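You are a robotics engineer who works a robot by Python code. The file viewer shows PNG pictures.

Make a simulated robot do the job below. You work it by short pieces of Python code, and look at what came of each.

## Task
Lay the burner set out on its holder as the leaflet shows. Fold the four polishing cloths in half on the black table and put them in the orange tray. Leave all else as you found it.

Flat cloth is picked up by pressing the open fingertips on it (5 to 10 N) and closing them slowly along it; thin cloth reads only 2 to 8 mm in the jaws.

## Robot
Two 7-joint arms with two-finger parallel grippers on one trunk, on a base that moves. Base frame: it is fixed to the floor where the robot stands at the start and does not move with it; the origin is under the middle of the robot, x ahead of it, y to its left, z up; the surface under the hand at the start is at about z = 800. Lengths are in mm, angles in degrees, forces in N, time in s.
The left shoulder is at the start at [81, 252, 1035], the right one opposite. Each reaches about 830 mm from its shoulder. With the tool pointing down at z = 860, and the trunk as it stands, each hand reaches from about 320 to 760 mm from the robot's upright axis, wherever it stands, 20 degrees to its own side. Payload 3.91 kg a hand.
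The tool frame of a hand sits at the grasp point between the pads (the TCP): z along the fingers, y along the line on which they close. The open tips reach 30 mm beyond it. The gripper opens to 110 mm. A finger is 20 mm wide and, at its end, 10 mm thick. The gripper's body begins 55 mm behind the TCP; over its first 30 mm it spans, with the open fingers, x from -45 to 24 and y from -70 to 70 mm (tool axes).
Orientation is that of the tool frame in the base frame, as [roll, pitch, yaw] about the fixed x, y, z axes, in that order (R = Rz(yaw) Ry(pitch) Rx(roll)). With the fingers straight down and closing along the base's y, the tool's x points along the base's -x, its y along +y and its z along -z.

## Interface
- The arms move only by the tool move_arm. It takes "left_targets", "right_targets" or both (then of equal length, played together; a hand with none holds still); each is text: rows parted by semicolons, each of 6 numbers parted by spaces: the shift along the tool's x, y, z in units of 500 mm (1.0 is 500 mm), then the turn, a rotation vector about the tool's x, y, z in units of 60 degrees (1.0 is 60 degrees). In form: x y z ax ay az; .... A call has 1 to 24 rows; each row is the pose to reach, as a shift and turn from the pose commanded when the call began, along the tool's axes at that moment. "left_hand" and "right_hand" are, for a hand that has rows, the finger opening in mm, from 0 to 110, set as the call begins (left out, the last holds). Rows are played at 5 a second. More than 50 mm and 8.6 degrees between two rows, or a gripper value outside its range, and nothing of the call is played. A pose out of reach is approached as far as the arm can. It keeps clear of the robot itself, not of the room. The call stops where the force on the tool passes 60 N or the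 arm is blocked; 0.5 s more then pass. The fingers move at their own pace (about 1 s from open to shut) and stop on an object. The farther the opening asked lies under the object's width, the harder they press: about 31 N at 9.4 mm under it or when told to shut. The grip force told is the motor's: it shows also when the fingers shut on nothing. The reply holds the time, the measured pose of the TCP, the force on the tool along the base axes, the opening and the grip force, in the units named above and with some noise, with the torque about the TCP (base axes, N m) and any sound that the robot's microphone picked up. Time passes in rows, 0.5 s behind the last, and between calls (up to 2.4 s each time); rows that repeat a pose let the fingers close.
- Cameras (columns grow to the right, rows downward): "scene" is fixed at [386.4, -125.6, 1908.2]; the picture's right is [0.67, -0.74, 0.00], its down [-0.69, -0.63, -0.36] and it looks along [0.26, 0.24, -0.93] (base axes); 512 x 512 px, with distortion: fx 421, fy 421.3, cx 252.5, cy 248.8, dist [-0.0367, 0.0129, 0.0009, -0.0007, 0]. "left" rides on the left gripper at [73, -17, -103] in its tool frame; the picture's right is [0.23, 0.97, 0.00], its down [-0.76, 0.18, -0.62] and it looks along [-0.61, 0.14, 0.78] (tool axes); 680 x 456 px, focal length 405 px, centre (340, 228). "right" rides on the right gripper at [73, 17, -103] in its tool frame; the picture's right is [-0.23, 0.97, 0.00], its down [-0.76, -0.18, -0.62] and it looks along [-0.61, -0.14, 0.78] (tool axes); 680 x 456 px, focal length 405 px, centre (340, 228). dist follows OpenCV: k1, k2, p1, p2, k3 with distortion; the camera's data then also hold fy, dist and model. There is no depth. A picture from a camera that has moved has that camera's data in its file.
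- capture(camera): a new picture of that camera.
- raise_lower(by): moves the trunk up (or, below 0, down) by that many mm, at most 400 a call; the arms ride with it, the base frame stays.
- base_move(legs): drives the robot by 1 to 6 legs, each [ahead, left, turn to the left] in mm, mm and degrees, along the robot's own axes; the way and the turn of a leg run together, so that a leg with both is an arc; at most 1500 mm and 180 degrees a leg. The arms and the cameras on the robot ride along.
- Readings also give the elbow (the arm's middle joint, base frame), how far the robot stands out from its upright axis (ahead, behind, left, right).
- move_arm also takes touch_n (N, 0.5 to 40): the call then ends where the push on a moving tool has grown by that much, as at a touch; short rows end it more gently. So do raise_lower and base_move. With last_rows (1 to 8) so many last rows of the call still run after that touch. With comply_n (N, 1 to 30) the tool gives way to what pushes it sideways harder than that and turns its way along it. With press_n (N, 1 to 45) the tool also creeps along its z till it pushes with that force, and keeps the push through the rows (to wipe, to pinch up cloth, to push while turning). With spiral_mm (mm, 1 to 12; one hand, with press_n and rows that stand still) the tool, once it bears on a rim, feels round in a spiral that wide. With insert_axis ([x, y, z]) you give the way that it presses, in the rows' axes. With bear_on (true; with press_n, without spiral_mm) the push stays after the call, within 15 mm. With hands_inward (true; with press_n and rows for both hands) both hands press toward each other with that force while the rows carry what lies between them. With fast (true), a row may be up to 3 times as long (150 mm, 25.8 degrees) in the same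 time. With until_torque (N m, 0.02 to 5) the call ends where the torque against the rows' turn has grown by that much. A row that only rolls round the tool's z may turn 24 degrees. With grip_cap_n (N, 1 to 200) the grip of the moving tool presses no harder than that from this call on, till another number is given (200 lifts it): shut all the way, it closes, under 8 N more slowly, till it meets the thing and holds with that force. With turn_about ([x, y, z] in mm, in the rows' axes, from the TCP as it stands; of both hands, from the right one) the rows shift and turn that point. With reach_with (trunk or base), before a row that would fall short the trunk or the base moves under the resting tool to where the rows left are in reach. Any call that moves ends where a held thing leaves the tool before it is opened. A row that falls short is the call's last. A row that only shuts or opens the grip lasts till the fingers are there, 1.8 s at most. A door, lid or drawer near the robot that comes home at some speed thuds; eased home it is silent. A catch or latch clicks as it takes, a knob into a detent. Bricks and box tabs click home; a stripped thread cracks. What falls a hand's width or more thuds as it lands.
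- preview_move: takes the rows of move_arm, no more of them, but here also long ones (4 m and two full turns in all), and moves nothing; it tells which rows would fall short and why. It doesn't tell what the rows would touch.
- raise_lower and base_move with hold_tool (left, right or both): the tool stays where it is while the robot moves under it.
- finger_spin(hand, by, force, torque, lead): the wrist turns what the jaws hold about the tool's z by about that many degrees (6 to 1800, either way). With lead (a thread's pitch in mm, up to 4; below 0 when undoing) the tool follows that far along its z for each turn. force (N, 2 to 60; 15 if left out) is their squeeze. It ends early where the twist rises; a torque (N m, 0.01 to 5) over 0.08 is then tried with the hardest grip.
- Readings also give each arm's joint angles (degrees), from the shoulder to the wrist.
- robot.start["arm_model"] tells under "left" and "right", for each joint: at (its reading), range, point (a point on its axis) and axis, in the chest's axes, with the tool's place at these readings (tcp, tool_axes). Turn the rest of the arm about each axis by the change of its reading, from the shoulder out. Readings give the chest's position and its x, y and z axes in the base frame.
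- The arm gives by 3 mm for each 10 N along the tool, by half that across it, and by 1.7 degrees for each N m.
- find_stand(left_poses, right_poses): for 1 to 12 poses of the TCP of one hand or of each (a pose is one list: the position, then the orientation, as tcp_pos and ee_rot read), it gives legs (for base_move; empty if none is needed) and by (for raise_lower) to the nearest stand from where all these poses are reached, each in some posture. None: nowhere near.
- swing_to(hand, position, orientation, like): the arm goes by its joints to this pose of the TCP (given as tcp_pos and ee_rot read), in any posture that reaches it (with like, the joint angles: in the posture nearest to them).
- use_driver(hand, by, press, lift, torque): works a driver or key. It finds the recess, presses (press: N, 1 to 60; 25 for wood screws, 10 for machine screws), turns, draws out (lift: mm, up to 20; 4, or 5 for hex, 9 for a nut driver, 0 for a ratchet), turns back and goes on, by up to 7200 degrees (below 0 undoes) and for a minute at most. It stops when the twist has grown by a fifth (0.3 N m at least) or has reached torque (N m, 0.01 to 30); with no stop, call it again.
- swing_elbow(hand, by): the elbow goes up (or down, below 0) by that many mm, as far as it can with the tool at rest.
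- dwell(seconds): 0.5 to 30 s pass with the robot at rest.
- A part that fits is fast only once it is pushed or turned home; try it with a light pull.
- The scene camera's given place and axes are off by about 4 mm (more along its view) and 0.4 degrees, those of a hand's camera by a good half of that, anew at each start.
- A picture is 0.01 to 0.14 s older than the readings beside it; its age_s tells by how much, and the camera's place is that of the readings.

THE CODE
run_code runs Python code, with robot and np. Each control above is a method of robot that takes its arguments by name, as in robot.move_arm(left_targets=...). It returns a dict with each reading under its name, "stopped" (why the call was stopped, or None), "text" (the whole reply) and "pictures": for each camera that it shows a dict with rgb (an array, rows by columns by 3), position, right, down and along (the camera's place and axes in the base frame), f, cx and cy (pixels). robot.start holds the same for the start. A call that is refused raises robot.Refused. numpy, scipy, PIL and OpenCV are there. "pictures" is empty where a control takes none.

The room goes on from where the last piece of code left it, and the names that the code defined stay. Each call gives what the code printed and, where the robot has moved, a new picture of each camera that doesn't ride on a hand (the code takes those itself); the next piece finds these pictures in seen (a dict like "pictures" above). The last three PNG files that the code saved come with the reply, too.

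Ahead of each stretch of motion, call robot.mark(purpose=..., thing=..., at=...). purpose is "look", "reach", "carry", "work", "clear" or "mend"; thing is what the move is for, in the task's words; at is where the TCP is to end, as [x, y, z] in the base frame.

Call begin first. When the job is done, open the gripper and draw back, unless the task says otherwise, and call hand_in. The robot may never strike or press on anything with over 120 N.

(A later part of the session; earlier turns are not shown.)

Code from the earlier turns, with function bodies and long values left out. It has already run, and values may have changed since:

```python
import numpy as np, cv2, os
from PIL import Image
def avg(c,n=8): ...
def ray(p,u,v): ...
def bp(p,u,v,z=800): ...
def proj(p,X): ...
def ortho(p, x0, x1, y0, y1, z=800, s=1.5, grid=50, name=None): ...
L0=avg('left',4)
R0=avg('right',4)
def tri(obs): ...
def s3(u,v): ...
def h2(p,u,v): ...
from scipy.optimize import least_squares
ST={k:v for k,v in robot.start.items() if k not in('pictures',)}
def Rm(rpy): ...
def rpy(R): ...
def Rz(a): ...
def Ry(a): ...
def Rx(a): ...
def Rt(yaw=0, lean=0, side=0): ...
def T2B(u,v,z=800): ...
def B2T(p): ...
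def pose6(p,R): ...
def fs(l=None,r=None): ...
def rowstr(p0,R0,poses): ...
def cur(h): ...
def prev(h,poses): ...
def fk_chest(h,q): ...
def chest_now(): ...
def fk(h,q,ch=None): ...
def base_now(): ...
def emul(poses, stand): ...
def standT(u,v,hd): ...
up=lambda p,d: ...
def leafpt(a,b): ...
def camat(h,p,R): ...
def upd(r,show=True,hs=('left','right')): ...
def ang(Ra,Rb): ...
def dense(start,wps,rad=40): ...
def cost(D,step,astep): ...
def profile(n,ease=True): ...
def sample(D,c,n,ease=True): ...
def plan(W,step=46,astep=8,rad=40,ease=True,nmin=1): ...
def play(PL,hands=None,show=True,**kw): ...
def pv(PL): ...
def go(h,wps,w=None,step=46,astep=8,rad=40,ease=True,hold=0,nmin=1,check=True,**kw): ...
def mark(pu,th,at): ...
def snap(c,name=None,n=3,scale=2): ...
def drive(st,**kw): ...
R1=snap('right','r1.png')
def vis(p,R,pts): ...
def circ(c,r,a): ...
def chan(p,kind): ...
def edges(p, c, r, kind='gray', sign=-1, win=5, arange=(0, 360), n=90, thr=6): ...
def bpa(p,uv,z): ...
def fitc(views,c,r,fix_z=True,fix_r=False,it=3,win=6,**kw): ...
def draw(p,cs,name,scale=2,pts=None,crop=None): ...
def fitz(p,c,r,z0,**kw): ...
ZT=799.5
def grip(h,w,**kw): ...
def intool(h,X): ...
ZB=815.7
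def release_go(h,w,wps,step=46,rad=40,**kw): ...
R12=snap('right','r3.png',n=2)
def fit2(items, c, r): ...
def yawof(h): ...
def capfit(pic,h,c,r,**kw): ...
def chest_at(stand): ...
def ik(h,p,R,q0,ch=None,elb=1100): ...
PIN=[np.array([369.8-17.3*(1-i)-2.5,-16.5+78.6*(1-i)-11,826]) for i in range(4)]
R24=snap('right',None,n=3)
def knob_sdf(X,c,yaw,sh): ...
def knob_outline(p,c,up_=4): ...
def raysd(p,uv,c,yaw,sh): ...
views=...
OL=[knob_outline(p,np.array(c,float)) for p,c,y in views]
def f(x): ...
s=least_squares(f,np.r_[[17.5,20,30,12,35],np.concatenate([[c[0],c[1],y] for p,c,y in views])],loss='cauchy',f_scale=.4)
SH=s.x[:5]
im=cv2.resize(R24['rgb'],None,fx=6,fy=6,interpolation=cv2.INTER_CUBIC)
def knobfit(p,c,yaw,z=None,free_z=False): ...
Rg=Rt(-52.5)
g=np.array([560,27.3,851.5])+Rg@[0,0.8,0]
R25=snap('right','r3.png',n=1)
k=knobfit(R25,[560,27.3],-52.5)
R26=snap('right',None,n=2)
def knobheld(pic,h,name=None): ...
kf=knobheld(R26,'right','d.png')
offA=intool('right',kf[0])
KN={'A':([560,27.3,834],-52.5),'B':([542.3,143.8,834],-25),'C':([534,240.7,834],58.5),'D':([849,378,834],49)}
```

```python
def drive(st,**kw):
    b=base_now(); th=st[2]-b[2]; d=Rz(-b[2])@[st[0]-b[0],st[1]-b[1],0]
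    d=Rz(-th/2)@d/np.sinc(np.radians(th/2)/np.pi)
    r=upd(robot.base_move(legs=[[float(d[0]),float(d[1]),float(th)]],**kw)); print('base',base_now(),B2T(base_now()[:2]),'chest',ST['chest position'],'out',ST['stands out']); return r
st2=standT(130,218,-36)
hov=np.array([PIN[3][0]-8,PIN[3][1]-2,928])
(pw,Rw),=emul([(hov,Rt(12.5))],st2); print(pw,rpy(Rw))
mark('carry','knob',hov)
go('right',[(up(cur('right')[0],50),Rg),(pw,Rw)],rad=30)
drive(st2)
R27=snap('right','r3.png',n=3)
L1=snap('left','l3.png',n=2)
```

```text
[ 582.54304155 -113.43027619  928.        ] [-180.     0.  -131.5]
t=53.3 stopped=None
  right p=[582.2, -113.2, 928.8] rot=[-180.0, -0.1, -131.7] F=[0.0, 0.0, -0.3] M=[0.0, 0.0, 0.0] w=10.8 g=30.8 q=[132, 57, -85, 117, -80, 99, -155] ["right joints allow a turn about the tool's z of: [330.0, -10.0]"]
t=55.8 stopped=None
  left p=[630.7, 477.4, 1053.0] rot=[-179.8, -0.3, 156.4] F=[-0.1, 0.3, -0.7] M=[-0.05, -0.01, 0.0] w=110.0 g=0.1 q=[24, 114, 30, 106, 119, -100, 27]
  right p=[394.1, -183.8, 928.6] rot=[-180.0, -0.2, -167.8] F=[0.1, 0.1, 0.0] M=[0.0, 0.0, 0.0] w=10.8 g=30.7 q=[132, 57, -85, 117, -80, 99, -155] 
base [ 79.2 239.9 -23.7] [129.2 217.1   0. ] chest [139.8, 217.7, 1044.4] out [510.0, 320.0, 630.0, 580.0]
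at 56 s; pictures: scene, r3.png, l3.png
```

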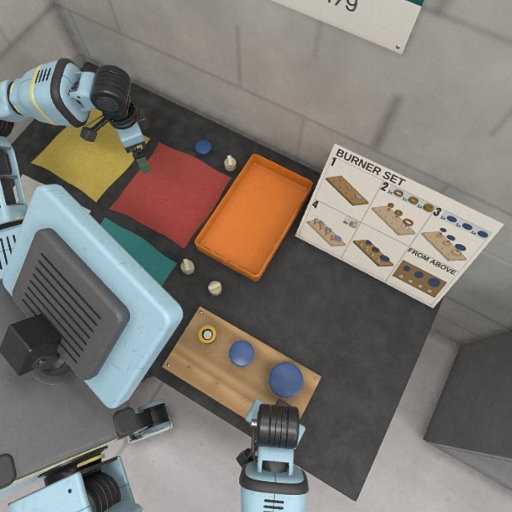

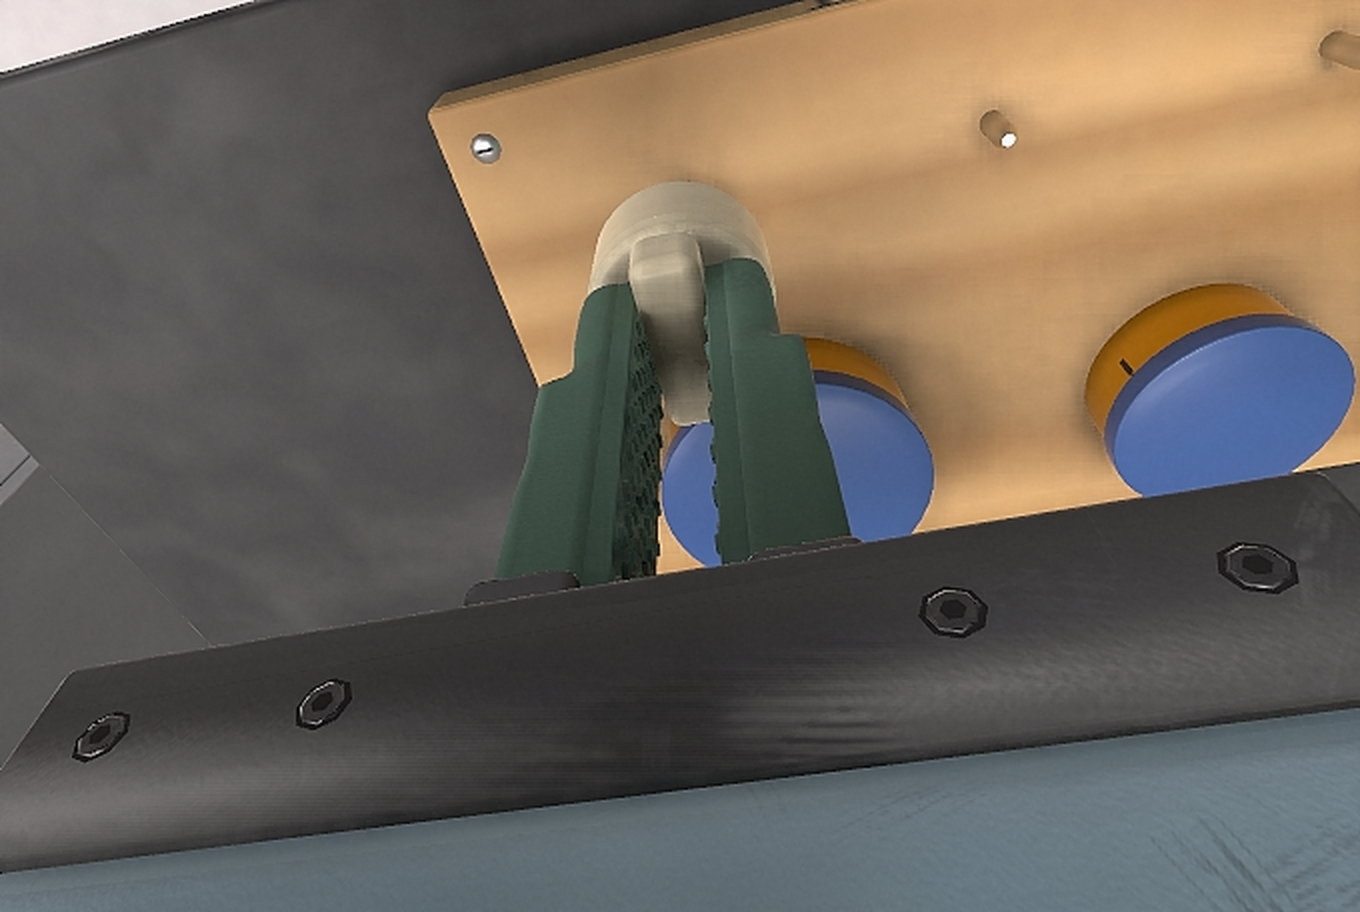

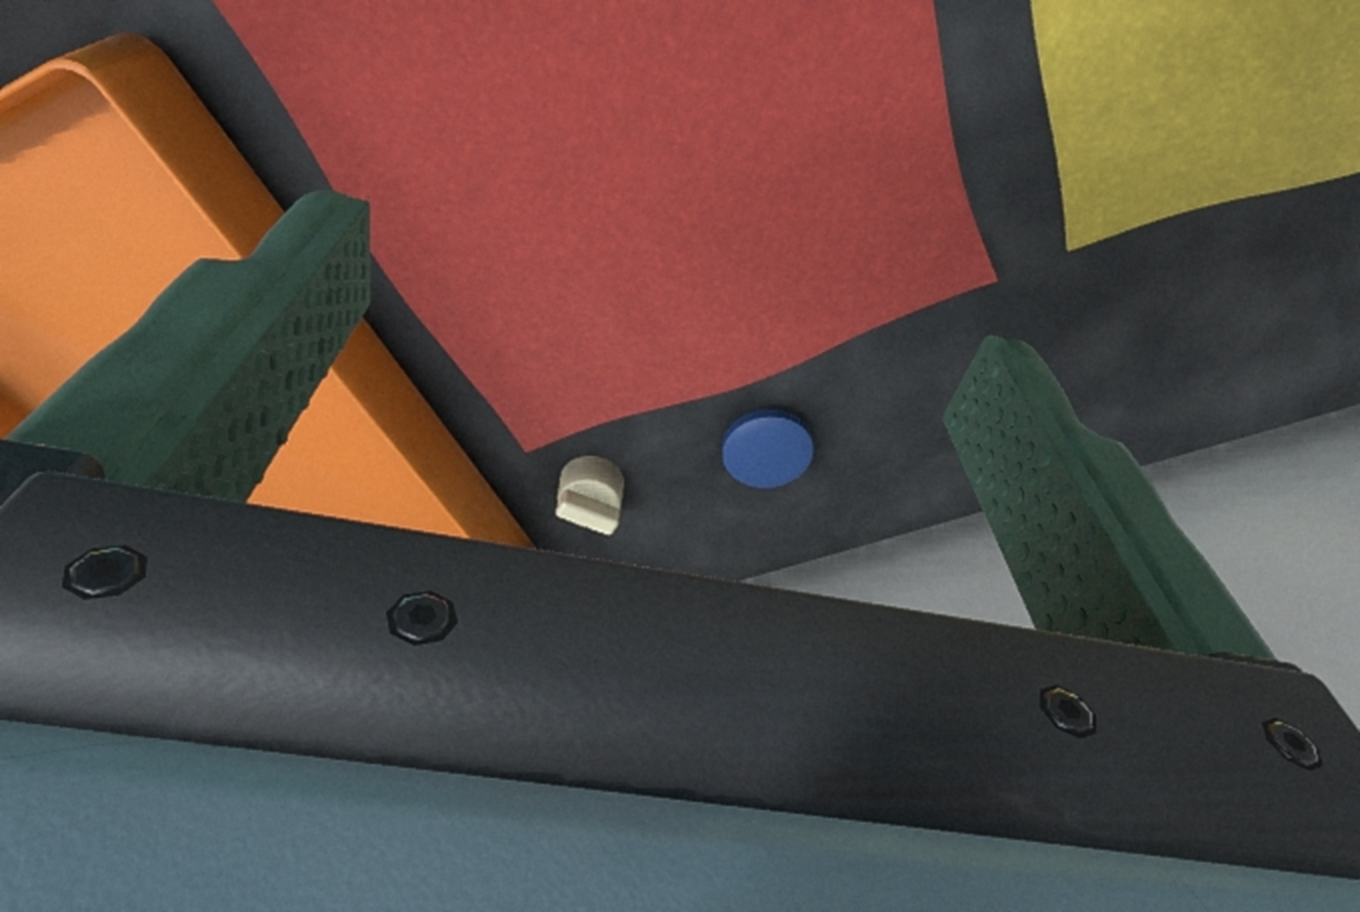

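```python
c0=bp(L1,384,226,813); cs=capfit(L1,'left',c0,24,win=6); print(cs,B2T(cs[0]))
print(knobfit(L1,bp(L1,295,247,815),49))
print('wall',B2T(bp(*h2(L1,745,578),ZT)),B2T(bp(*h2(L1,1350,408),ZT)))
q0=np.array(ST['left_joint angles'])
for tgt,yw in(([800,480,930],-10),([770,480,960],-15),([838,484,890],-10)):
  for el in (1100,1150):
    q1,e,pts=ik('left',np.array(tgt,float),Rt(yw),np.array([148,59,-119,69,104,-87,32.]),elb=el); print(tgt,el,q1.round(),round(e,1))
    for t in np.linspace(0,1,6)[1:]:
        p,R,pts=fk('left',q0+(q1-q0)*t); print('    ',B2T(p),'tilt',round(np.degrees(np.arccos(-R[2,2]))),'elbow',B2T(pts[3]),'wrist',B2T(pts[5]))
```

```text
(array([828.5 , 486.68, 813.  ]), np.float64(24.26), 90, 0.01) [914.2 295.8 813. ]
(array([841.08, 385.22, 799.5 ]), np.float64(54.3), 0.3)
wall [1014.6  247.2  799.5] [1016.3  589.2  799.5]
[800, 480, 930] 1100 [ 148.   60. -112.   72.  101.  -93.   23.] 0.0
     [ 759.5  406.5 1010.6] tilt 11 elbow [ 542.9  632.6 1116.5] wrist [ 770.   439.9 1197.3]
     [787.5 416.7 940.9] tilt 20 elbow [ 556.8  634.4 1051.8] wrist [ 812.6  475.7 1119.7]
     [812.7 369.2 888.2] tilt 23 elbow [ 595.   597.9 1017.9] wrist [ 851.   431.7 1063.4]
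     [841.9 312.3 880.2] tilt 16 elbow [ 634.7  543.3 1034.9] wrist [ 876.   352.9 1062.7]
     [884.9 295.5 930. ] tilt 0 elbow [ 650.3  495.1 1100.2] wrist [ 884.9  295.5 1120. ]
[800, 480, 930] 1150 [ 163.   54. -140.   72.  116.  -82.   20.] 0.0
     [755.4 401.4 993. ] tilt 15 elbow [ 543.   635.3 1107.5] wrist [ 776.5  445.7 1176.5]
     [777.  386.3 910.3] tilt 28 elbow [ 564.3  628.7 1038.2] wrist [ 821.   462.2 1078.8]
     [793.6 316.3 858.2] tilt 31 elbow [ 609.9  579.6 1015.1] wrist [ 854.6  391.6 1021.6]
     [823.2 266.8 858.1] tilt 21 elbow [ 646.1  519.8 1057.3] wrist [ 873.4  312.3 1035.6]
     [884.9 295.5 930. ] tilt 0 elbow [ 640.4  481.7 1149.1] wrist [ 884.9  295.5 1120. ]
[770, 480, 960] 1100 [ 150.   64. -107.   80.  100.  -98.   23.] 0.0
     [ 752.5  405.5 1019.3] tilt 9 elbow [ 540.6  632.7 1121.5] wrist [ 760.3  433.6 1207. ]
     [775.9 419.  961. ] tilt 17 elbow [ 551.2  638.1 1060.4] wrist [ 796.7  470.2 1142.7]
     [798.5 377.8 918. ] tilt 20 elbow [ 586.3  607.7 1026.9] wrist [ 831.   433.3 1096.8]
     [823.1 323.7 915.1] tilt 14 elbow [ 624.3  560.  1040.7] wrist [ 852.3  360.3 1099.2]
     [855.6 302.  960. ] tilt 0 elbow [ 640.5  517.7 1100.4] wrist [ 855.6  302.  1150. ]
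[770, 480, 960] 1150 [ 168.   59. -136.   80.  112.  -88.   20.] 0.0
     [ 749.8  402.4 1004.2] tilt 13 elbow [ 539.6  636.1 1113.4] wrist [ 766.1  440.7 1189.5]
     [769.1 393.4 934.1] tilt 24 elbow [ 557.3  634.2 1047.9] wrist [ 805.5  460.9 1108. ]
     [785.7 330.3 892.5] tilt 27 elbow [ 599.9  592.5 1025.2] wrist [ 837.1  398.6 1062.1]
     [809.8 281.1 898. ] tilt 18 elbow [ 634.3  541.1 1064.1] wrist [ 852.   322.8 1078.5]
     [855.6 302.  960. ] tilt 0 elbow [ 628.3  510.8 1149.3] wrist [ 855.6  302.  1150. ]
[838, 484, 890] 1100 [ 146.   53. -122.   59.  108.  -85.   15.] 0.0
     [768.1 407.8 995.3] tilt 14 elbow [ 546.5  632.6 1107.6] wrist [ 785.3  450.7 1179.6]
     [799.7 411.1 905.9] tilt 25 elbow [ 565.5  627.7 1036.6] wrist [ 835.5  484.  1077.6]
     [825.3 353.4 837.8] tilt 29 elbow [ 608.3  580.1 1002.1] wrist [ 876.8  428.  1004.7]
     [860.4 295.6 824.2] tilt 20 elbow [ 649.7  513.8 1024.8] wrist [ 905.5  342.6 1002.7]
     [922.9 291.2 890. ] tilt 0 elbow [ 662.8  456.2 1099.8] wrist [ 922.8  291.2 1080. ]
[838, 484, 890] 1150 [ 156.   47. -146.   59.  125.  -76.   11.] 0.0
     [761.8 401.1 976.7] tilt 19 elbow [ 547.6  634.1 1098.9] wrist [ 791.7  454.3 1156.6]
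     [784.  380.1 874.5] tilt 33 elbow [ 572.8  620.8 1023.1] wrist [ 840.8  468.  1033.1]
     [798.5 304.  805.5] tilt 37 elbow [621.3 561.1 997.1] wrist [874.5 389.1 957.4]
     [836.2 256.6 797.5] tilt 25 elbow [ 659.9  488.7 1040. ] wrist [899.5 307.4 969.3]
     [922.9 291.2 890. ] tilt 0 elbow [ 656.9  436.9 1137.4] wrist [ 922.8  291.2 1080. ]
at 56 s; pictures: none, as the robot has not moved
```

```python
tgt=np.array([795,484,955.]); Rg=Rt(-8)
q1,e,pts=ik('left',tgt,Rg,np.array([148,59,-112,69,104,-87,22.]),elb=1090); print(q1.round())
g=np.array([829,486.5,833.6])
mark('reach','small burner cap',up(g,42))
upd(robot.swing_to(hand='left',position=tgt.tolist(),orientation=rpy(Rg).tolist(),like=q1.tolist()),True,('left',))
go('left',[(up(g,58)+[-4,0,0],Rg),(up(g,42),Rg)],w=68,rad=12)
L2=snap('left','l3.png',n=2)
fo=capfit(L2,'left',[829,486.5,813],24.2,win=12); print(fo)
```

```text
[ 144.   62. -100.   72.   97. -100.   26.]
t=60.9 stopped=None
  left p=[795.6, 484.7, 955.1] rot=[-179.9, -0.1, 172.0] F=[-0.2, 0.6, -0.1] M=[-0.08, -0.02, 0.01] w=110.0 g=0.1 q=[144, 62, -100, 72, 97, -100, 26] 
t=61.7 stopped=None
  left p=[829.5, 486.1, 874.9] rot=[179.9, 0.0, 171.9] F=[0.3, 0.1, -0.2] M=[-0.01, 0.04, 0.0] w=67.9 g=0.2 q=[135, 58, -103, 64, 97, -89, 21] ["left joints allow a turn about the tool's z of: [190.0, -150.0]"]
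(array([832.06, 486.57, 813.  ]), np.float64(24.18), 90, 0.01)
at 62 s; pictures: scene, l3.png
```

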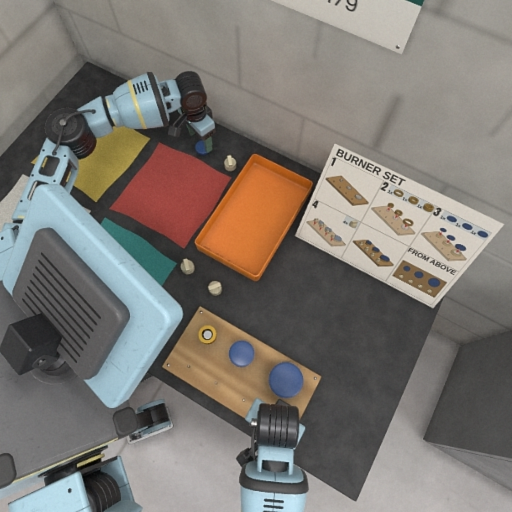

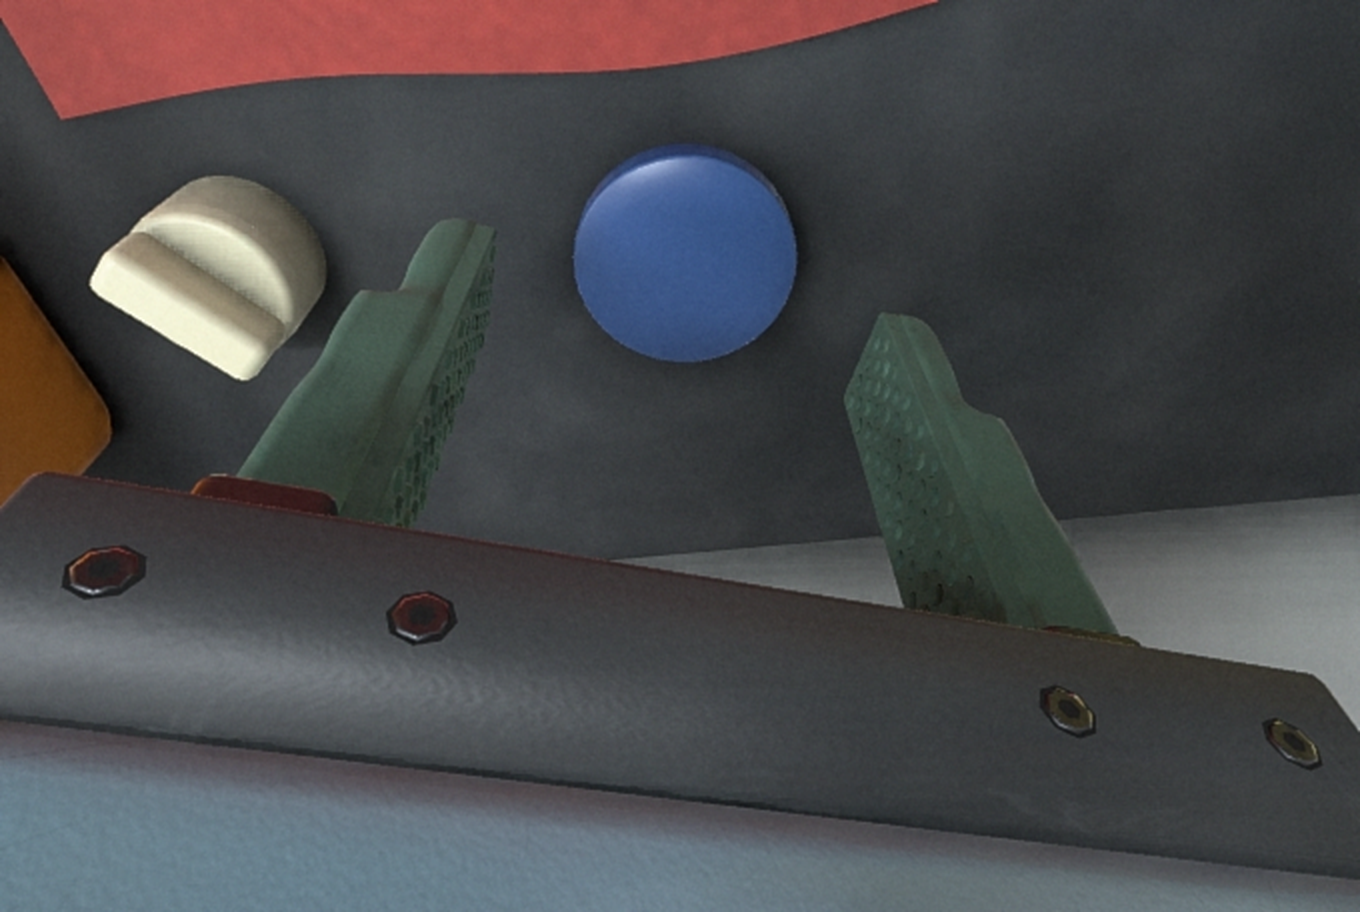

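```python
for h,pic,uv in(('left',L0,[(368,318),(945,413)]),('right',R0,[(422,407),(991,312)])):
    c=camat(h,np.zeros(3),np.eye(3)); print(h,(proj(c,[[-10,-55,30],[-10,55,30]])*2).round(),uv)
g=np.array([fo[0][0],fo[0][1],832.8])
mark('reach','small burner cap',g)
go('left',[(g,Rg)],step=22)
L3=snap('left',None,n=1)
fo=capfit(L3,'left',fo[0],24.2,win=10); off=intool('left',fo[0]); print(fo,off)
assert np.linalg.norm(off[:2])<3 and fo[2]>70
grip('left',35)
L3=snap('left','l3.png',n=2)
fo=capfit(L3,'left',fo[0],24.2,win=10); off=intool('left',fo[0]); print(fo,off)
print('knob D',knobfit(L2,[844,385],52))
```

```text
left [[378. 317.]
 [937. 427.]] [(368, 318), (945, 413)]
right [[435. 422.]
 [994. 312.]] [(422, 407), (991, 312)]
t=62.5 stopped=None
  left p=[831.0, 486.3, 833.4] rot=[179.8, 0.1, 171.9] F=[-0.3, 0.3, 0.0] M=[-0.05, -0.03, 0.0] w=67.9 g=0.0 q=[130, 58, -103, 63, 96, -85, 20] ["left joints allow a turn about the tool's z of: [190.0, -150.0]"]
(array([831.84, 487.01, 813.  ]), np.float64(23.94), 90, 0.09) [-0.69597418  0.75005519 20.40398827]
t=63.2 stopped=None
  left p=[831.1, 486.6, 833.3] rot=[179.8, 0.1, 172.0] F=[-0.3, 0.2, -0.2] M=[-0.02, -0.04, 0.0] w=47.1 g=31.2 q=[130, 58, -103, 63, 96, -85, 20] ["left joints allow a turn about the tool's z of: [190.0, -150.0]"]
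(array([831.83, 485.64, 813.  ]), np.float64(23.88), 89, 0.09) [-0.8210704  -0.91992114 20.2983765 ]
knob D (array([844.38, 384.97, 799.5 ]), np.float64(42.7), 0.35)
at 63 s; pictures: scene, l3.png
```

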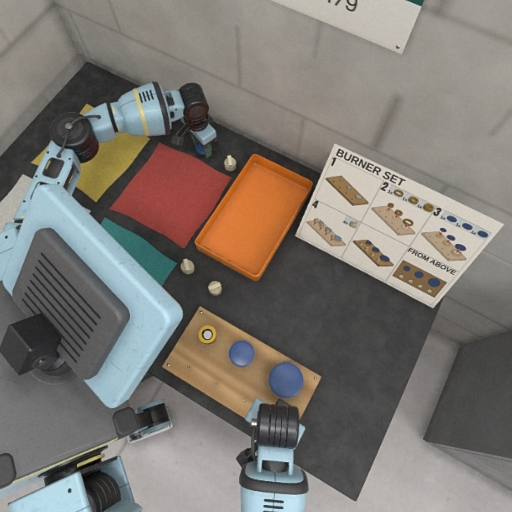

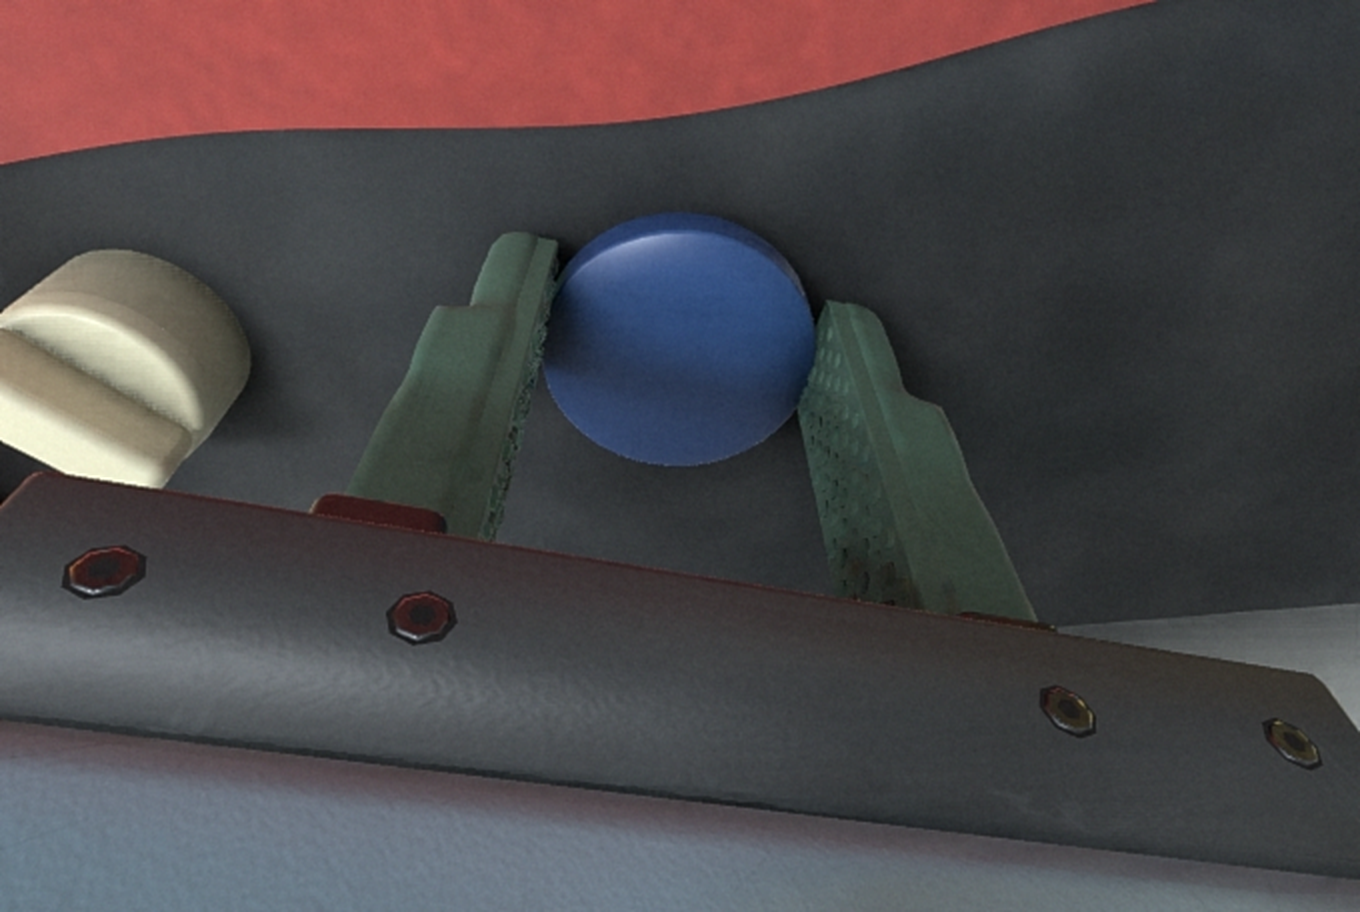

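```python
Rp=Rt(-58); RSc=np.array([434,71.5,836])
t=np.array([RSc[0],RSc[1],894])-Rp@np.r_[off[:2],0]
mark('carry','small burner cap',t)
go('left',[(up(cur('left')[0],72)+[-12,-8,0],Rg),(up(t,20)+[25,25,0],Rp),(t,Rp)],rad=40)
L4=snap('left',None,n=3)
p,R=cur('left'); rc=p+R@off
fr=capfit(L4,'left',rc,fo[1],win=6,fix_r=True); print(rc,fr)
fb=fitc([L4],[RSc[0],RSc[1],ZB],22.4,kind='b',sign=1,win=14,arange=(75,195),thr=2,fix_r=True); print('ring foot',fb)
draw(L4,[(fb[0],22.4),(up(fb[0],20),22.4),(fr[0],fr[1])],'d.png',scale=2)
```

```text
t=66.6 stopped=None
  left p=[434.6, 72.1, 895.8] rot=[-179.7, 0.0, 122.4] F=[-0.5, 0.2, -0.9] M=[-0.03, -0.05, 0.01] w=47.1 g=31.0 q=[138, 12, -94, 111, 103, -84, 63] ["left joints allow a turn about the tool's z of: [230.0, -120.0]"]
[434.17351056  70.85688718 875.50671842] (array([434.28,  70.6 , 875.51]), np.float64(23.88), 90, 0.1)
ring foot (array([438.64,  71.95, 815.7 ]), 22.4, 90, 0.26)
at 67 s; pictures: scene, d.png
```

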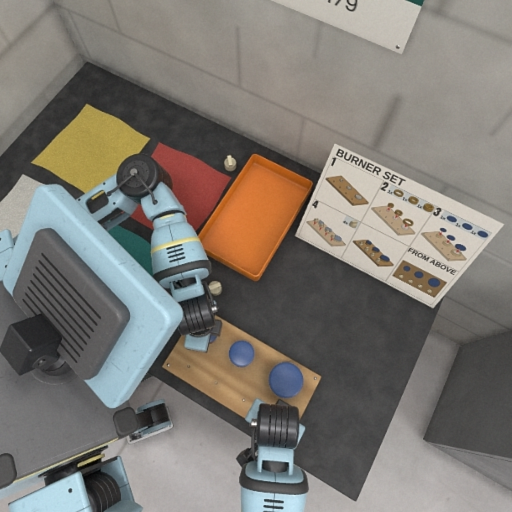

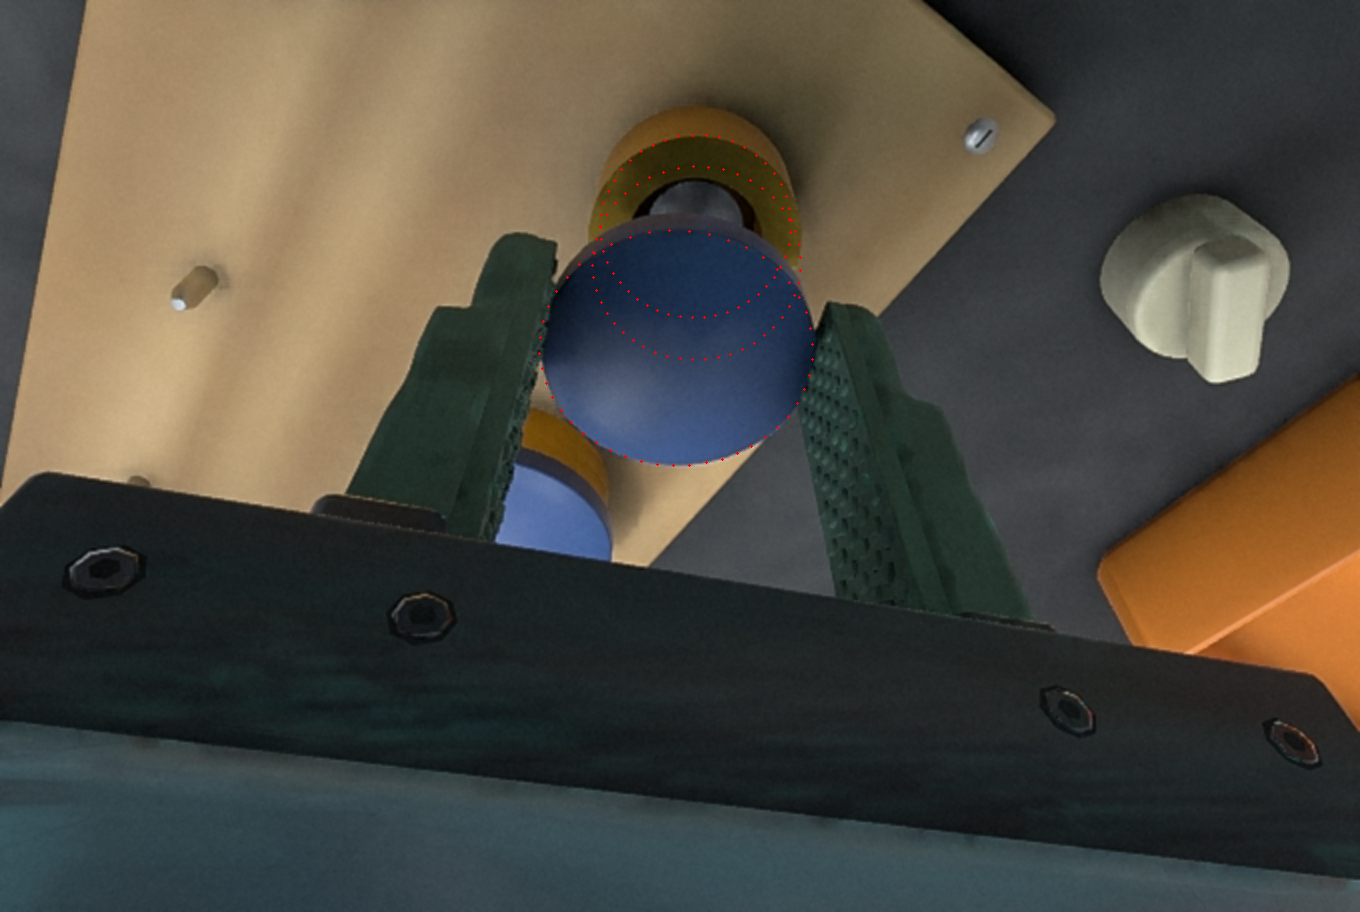

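```python
c0=bp(L4,*proj(L4,[fb[0]])[0],836); print(c0)
ft=fitc([L4],c0,22.4,kind='r',sign=1,win=4,arange=(40,215),thr=2); print('top',ft)
ft2=fitc([L4],c0,22.4,kind='r',sign=1,win=4,arange=(40,215),thr=2,fix_r=True); print('top fixed r',ft2)
fi=fitc([L4],c0,14.2,kind='gold',sign=1,win=4,arange=(70,190),thr=2,fix_r=True); print('inner',fi)
ff=fitc([L4],np.r_[ft2[0][:2],ZB],22.4,kind='b',sign=1,win=4,arange=(75,195),thr=1,fix_r=True); print('foot',ff)
print('pin2 top',bp(*h2(L4,178,304),830),'foot',bp(*h2(L4,203,280),ZB))
draw(L4,[(ff[0],22.4),(ft2[0],22.4),(fi[0],14.2)],'d.png',scale=7,crop=(260,40,440,170))
```

```text
[432.21911894  77.83543502 836.        ]
top (array([434.14,  75.82, 836.  ]), np.float64(22.42), 85, 0.04)
top fixed r (array([434.11,  75.83, 836.  ]), 22.4, 85, 0.07)
inner (array([429.57,  75.69, 836.  ]), 14.2, 46, 0.3)
foot (array([434.21,  76.76, 815.7 ]), 22.4, 90, 0.16)
pin2 top [363.15921293 -21.13576416 830.        ] foot [363.0208422  -22.78098182 815.7       ]
at 67 s; pictures: d.png
```

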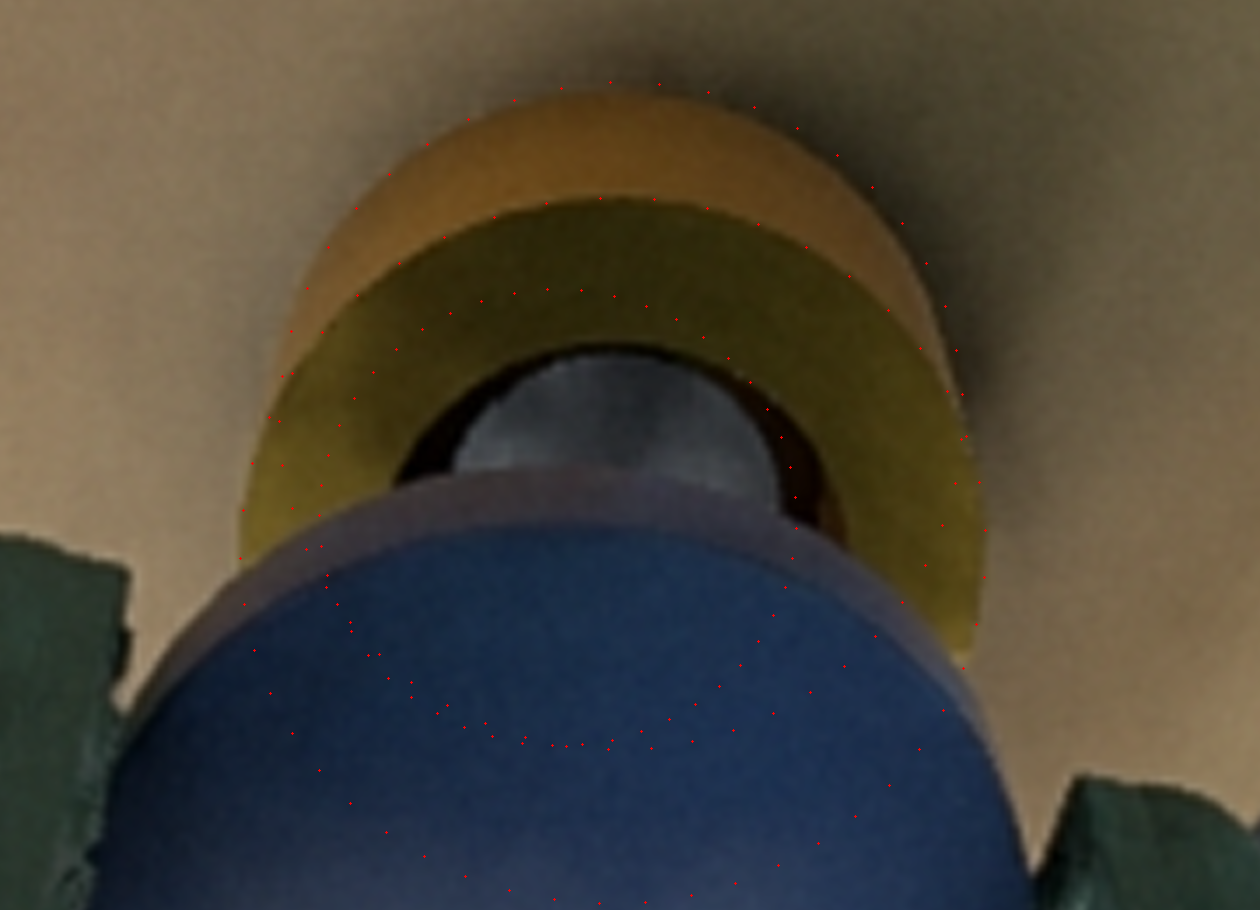

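```python
t=np.array([p[0]+ft2[0][0]-fr[0][0],p[1]+ft2[0][1]-fr[0][1],858])
mark('carry','small burner cap',up(t,6))
go('left',[(up(t,24),Rp),(t,Rp)],step=7,rad=4,touch_n=5,ease=False)
L5=snap('left','l3.png',n=2)
```

```text
t=68.8 stopped=stopped in row 6 (left hand): the force on the tool changed by as much as was asked; the commanded pose now lies on the row's line, as far along as the tool got
  left p=[435.1, 77.2, 864.4] rot=[179.8, 0.0, 121.9] F=[0.1, -0.3, 0.4] M=[0.0, -0.04, 0.0] w=47.1 g=31.7 q=[136, 12, -98, 112, 99, -81, 64] ["left joints allow a turn about the tool's z of: [230.0, -110.0]", "stopped in row 6 (left hand): the force on the tool changed by as much as was asked; the commanded pose now lies on the row's line, as far along as the tool got"]
at 69 s; pictures: scene, l3.png
```

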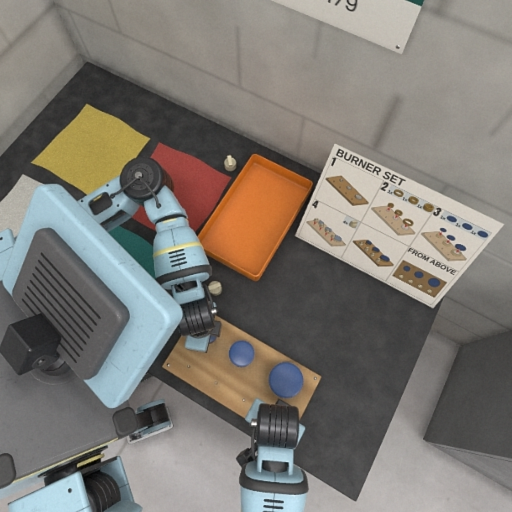

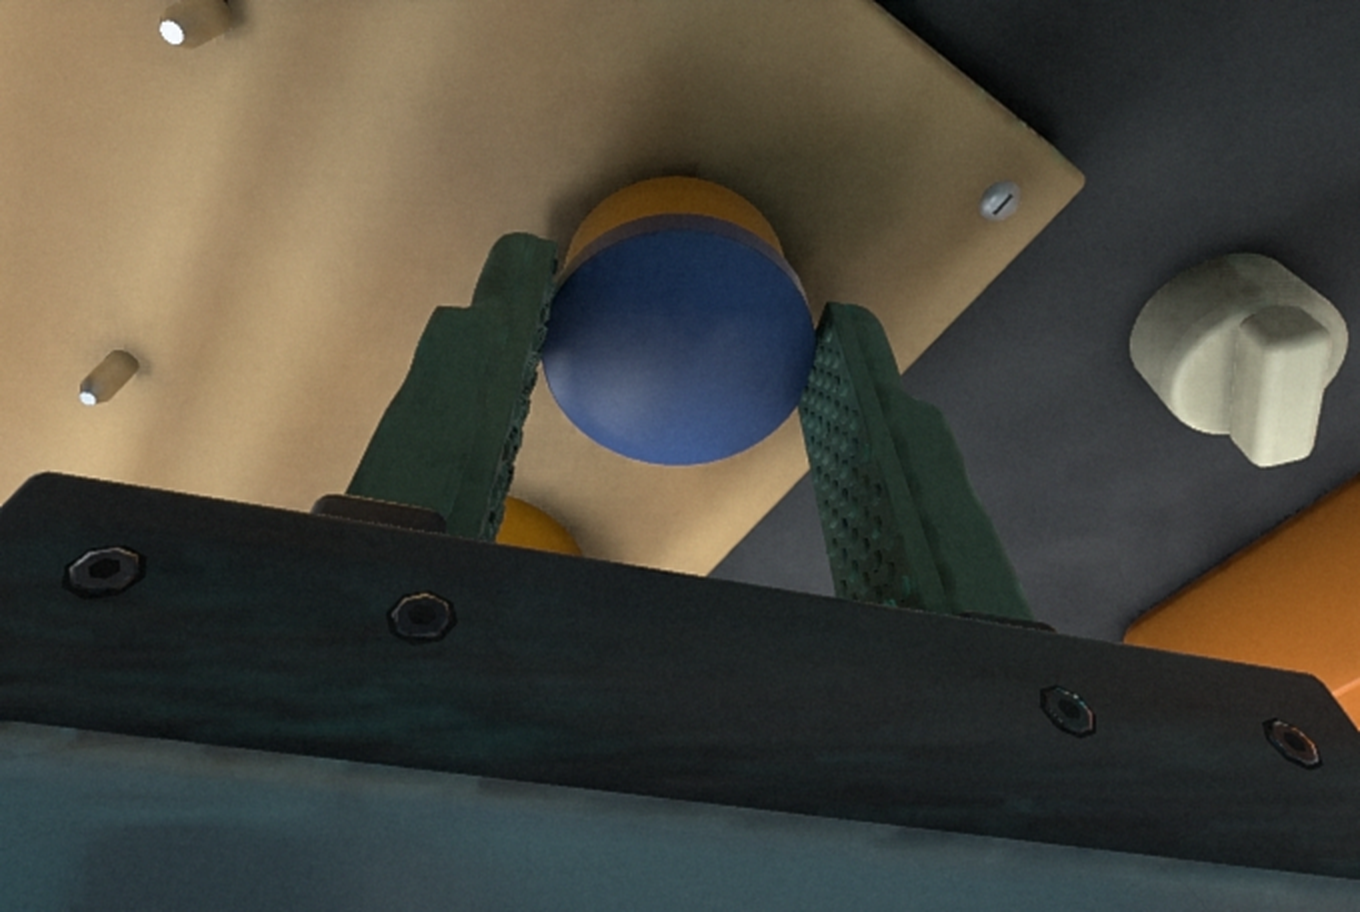

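```python
def spot(p,u,v,w=5,kind='b'):
    I=chan(p,kind); u0,v0=int(round(u)),int(round(v)); c=I[v0-w:v0+w+1,u0-w:u0+w+1]
    th=(c.max()+np.median(c))/2; m=np.clip(c-th,0,(c.max()-th)*.6); yy,xx=np.mgrid[-w:w+1,-w:w+1]
    return u0+(m*xx).sum()/m.sum(),v0+(m*yy).sum()/m.sum()
a=spot(L4,89,152); b=spot(L5,44,199); c=spot(L5,86,16,8); d=spot(R27,504,69.5)
print(a,b,c,d,tri([(L4,*a),(L5,*b)]))
for z in(828,830,832):
    p2=bp(L5,*b,z);p1=bp(L5,*c,z); print(z,p1.round(1),p2.round(1),np.linalg.norm(p1-p2).round(1),np.degrees(np.arctan2(*(p2-p1)[[0,1]]*[1,-1])).round(1),'R',bp(R27,*d,z).round(1))
print('feet L5',bp(*h2(L5,122,365),ZB),'R27',bp(*h2(R27,993,123),ZB),bp(*h2(R27,1336,47),ZB))
e1=bp(*h2(R27,430,110),ZB); e2=bp(*h2(R27,850,3),ZB); print('edge',e1,e2,np.degrees(np.arctan2(*(e1-e2)[[0,1]]*[1,-1])),'screw',bp(*h2(R27,486,148),ZB+1))
S5=snap('scene',n=8)
o=ortho(S5,290,450,-240,130,823,4,grid=0,name='o.png')
o=ortho(R27,340,420,-240,0,ZB,6,grid=10,name='c.png')
```

```text
(np.float64(89.05168813087366), np.float64(151.84423947093632)) (np.float64(43.347208121827414), np.float64(198.94314720812181)) (np.float64(85.3108794504644), np.float64(15.84154895510836)) (np.float64(503.7903114186851), np.float64(69.5439446366782)) (array([363.2, -21. , 830.1]), [0.1, 0.1])
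828 [345.8  55.8 828. ] [362.8 -23.3 828. ] 80.9 12.1 R [ 382.9 -105.5  828. ]
830 [346.4  56.8 830. ] [363.1 -21.1 830. ] 79.7 12.1 R [ 382.3 -106.2  830. ]
832 [346.9  57.9 832. ] [363.4 -18.9 832. ] 78.5 12.1 R [ 381.6 -107.   832. ]
feet L5 [363.10280964 -22.59028166 815.7       ] R27 [ 382.56034695 -105.54466452  815.7       ] [366.10301295 -26.64763414 815.7       ]
edge [ 377.14975711 -248.89011907  815.7       ] [ 354.81197295 -145.17090819  815.7       ] 12.154024069894321 screw [ 386.48236707 -236.00729291  816.7       ]
at 69 s; pictures: o.png, c.png
```

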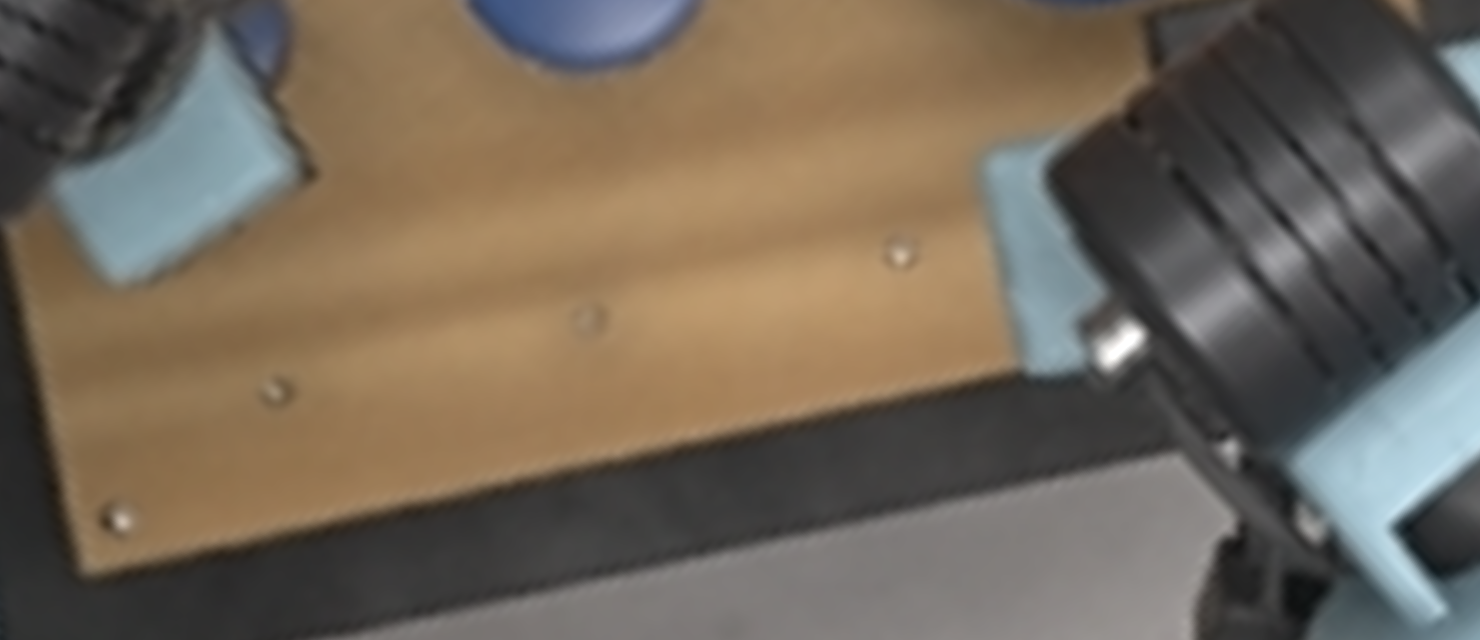

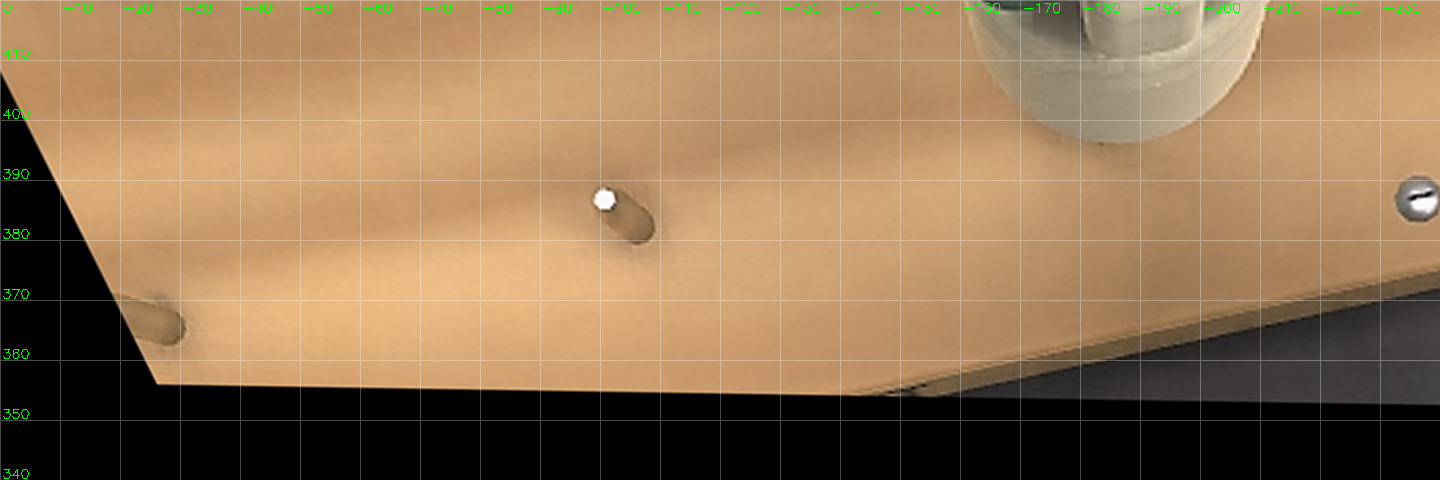

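```python
RgD=Rt(48); gD=np.array([844.2,385,851.5])
p0=cur('left')[0]
mark('reach','knob',up(gD,42))
release_go('left',60,[(up(p0,48),Rp),(up(gD,62)+[-30,-22,0],Rt(44)),(up(gD,42),RgD)],rad=35)
L6=snap('left','l3.png',n=3)
kD=knobfit(L6,gD,48); print(kD)
ROW=np.array([np.sin(np.radians(12.1)),-np.cos(np.radians(12.1)),0])*80
RK=Rt(12.1)
P4=bp(R27,*d,830)+ROW; print(P4)
t=np.r_[P4[:2],888.5]-RK@np.r_[offA[:2],0]
mark('carry','knob',t)
go('right',[(t,RK)],step=22)
R28=snap('right','r3.png',n=3)
def pinfind(pic,guess,w=9):
    uv=proj(pic,[guess])[0]; s=spot(pic,*uv,w); s=spot(pic,*s,6); return bp(pic,*s,830)
P3=pinfind(R28,P4-ROW); print('pin3',P3,'pin4',P3+ROW)
p,R=cur('right'); print('knob',p+R@offA)
```

```text
t=72.8 stopped=None
  left p=[845.2, 384.2, 893.6] rot=[-179.7, -0.2, -132.3] F=[0.1, -0.1, -0.4] M=[0.01, 0.01, 0.01] w=60.1 g=0.1 q=[137, 44, -107, 56, 102, -89, 82] ["left joints allow a turn about the tool's z of: [250.0, -90.0]"]
(array([846.14, 383.42, 799.5 ]), np.float64(50.9), 0.68)
[ 399.04071178 -184.47083516  830.        ]
t=73.7 stopped=None
  right p=[399.0, -183.7, 888.3] rot=[-179.9, -0.2, -167.8] F=[-0.2, 0.0, -0.1] M=[0.01, -0.04, 0.0] w=10.8 g=30.6 q=[128, 57, -86, 117, -85, 96, -155] ["right joints allow a turn about the tool's z of: [330.0, -10.0]"]
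pin3 [ 382.41038163 -106.2899726   830.        ] pin4 [ 399.17986666 -184.51263154  830.        ]
knob [ 399.01989068 -184.47913753  836.10246894]
at 74 s; pictures: scene, l3.png, r3.png
```

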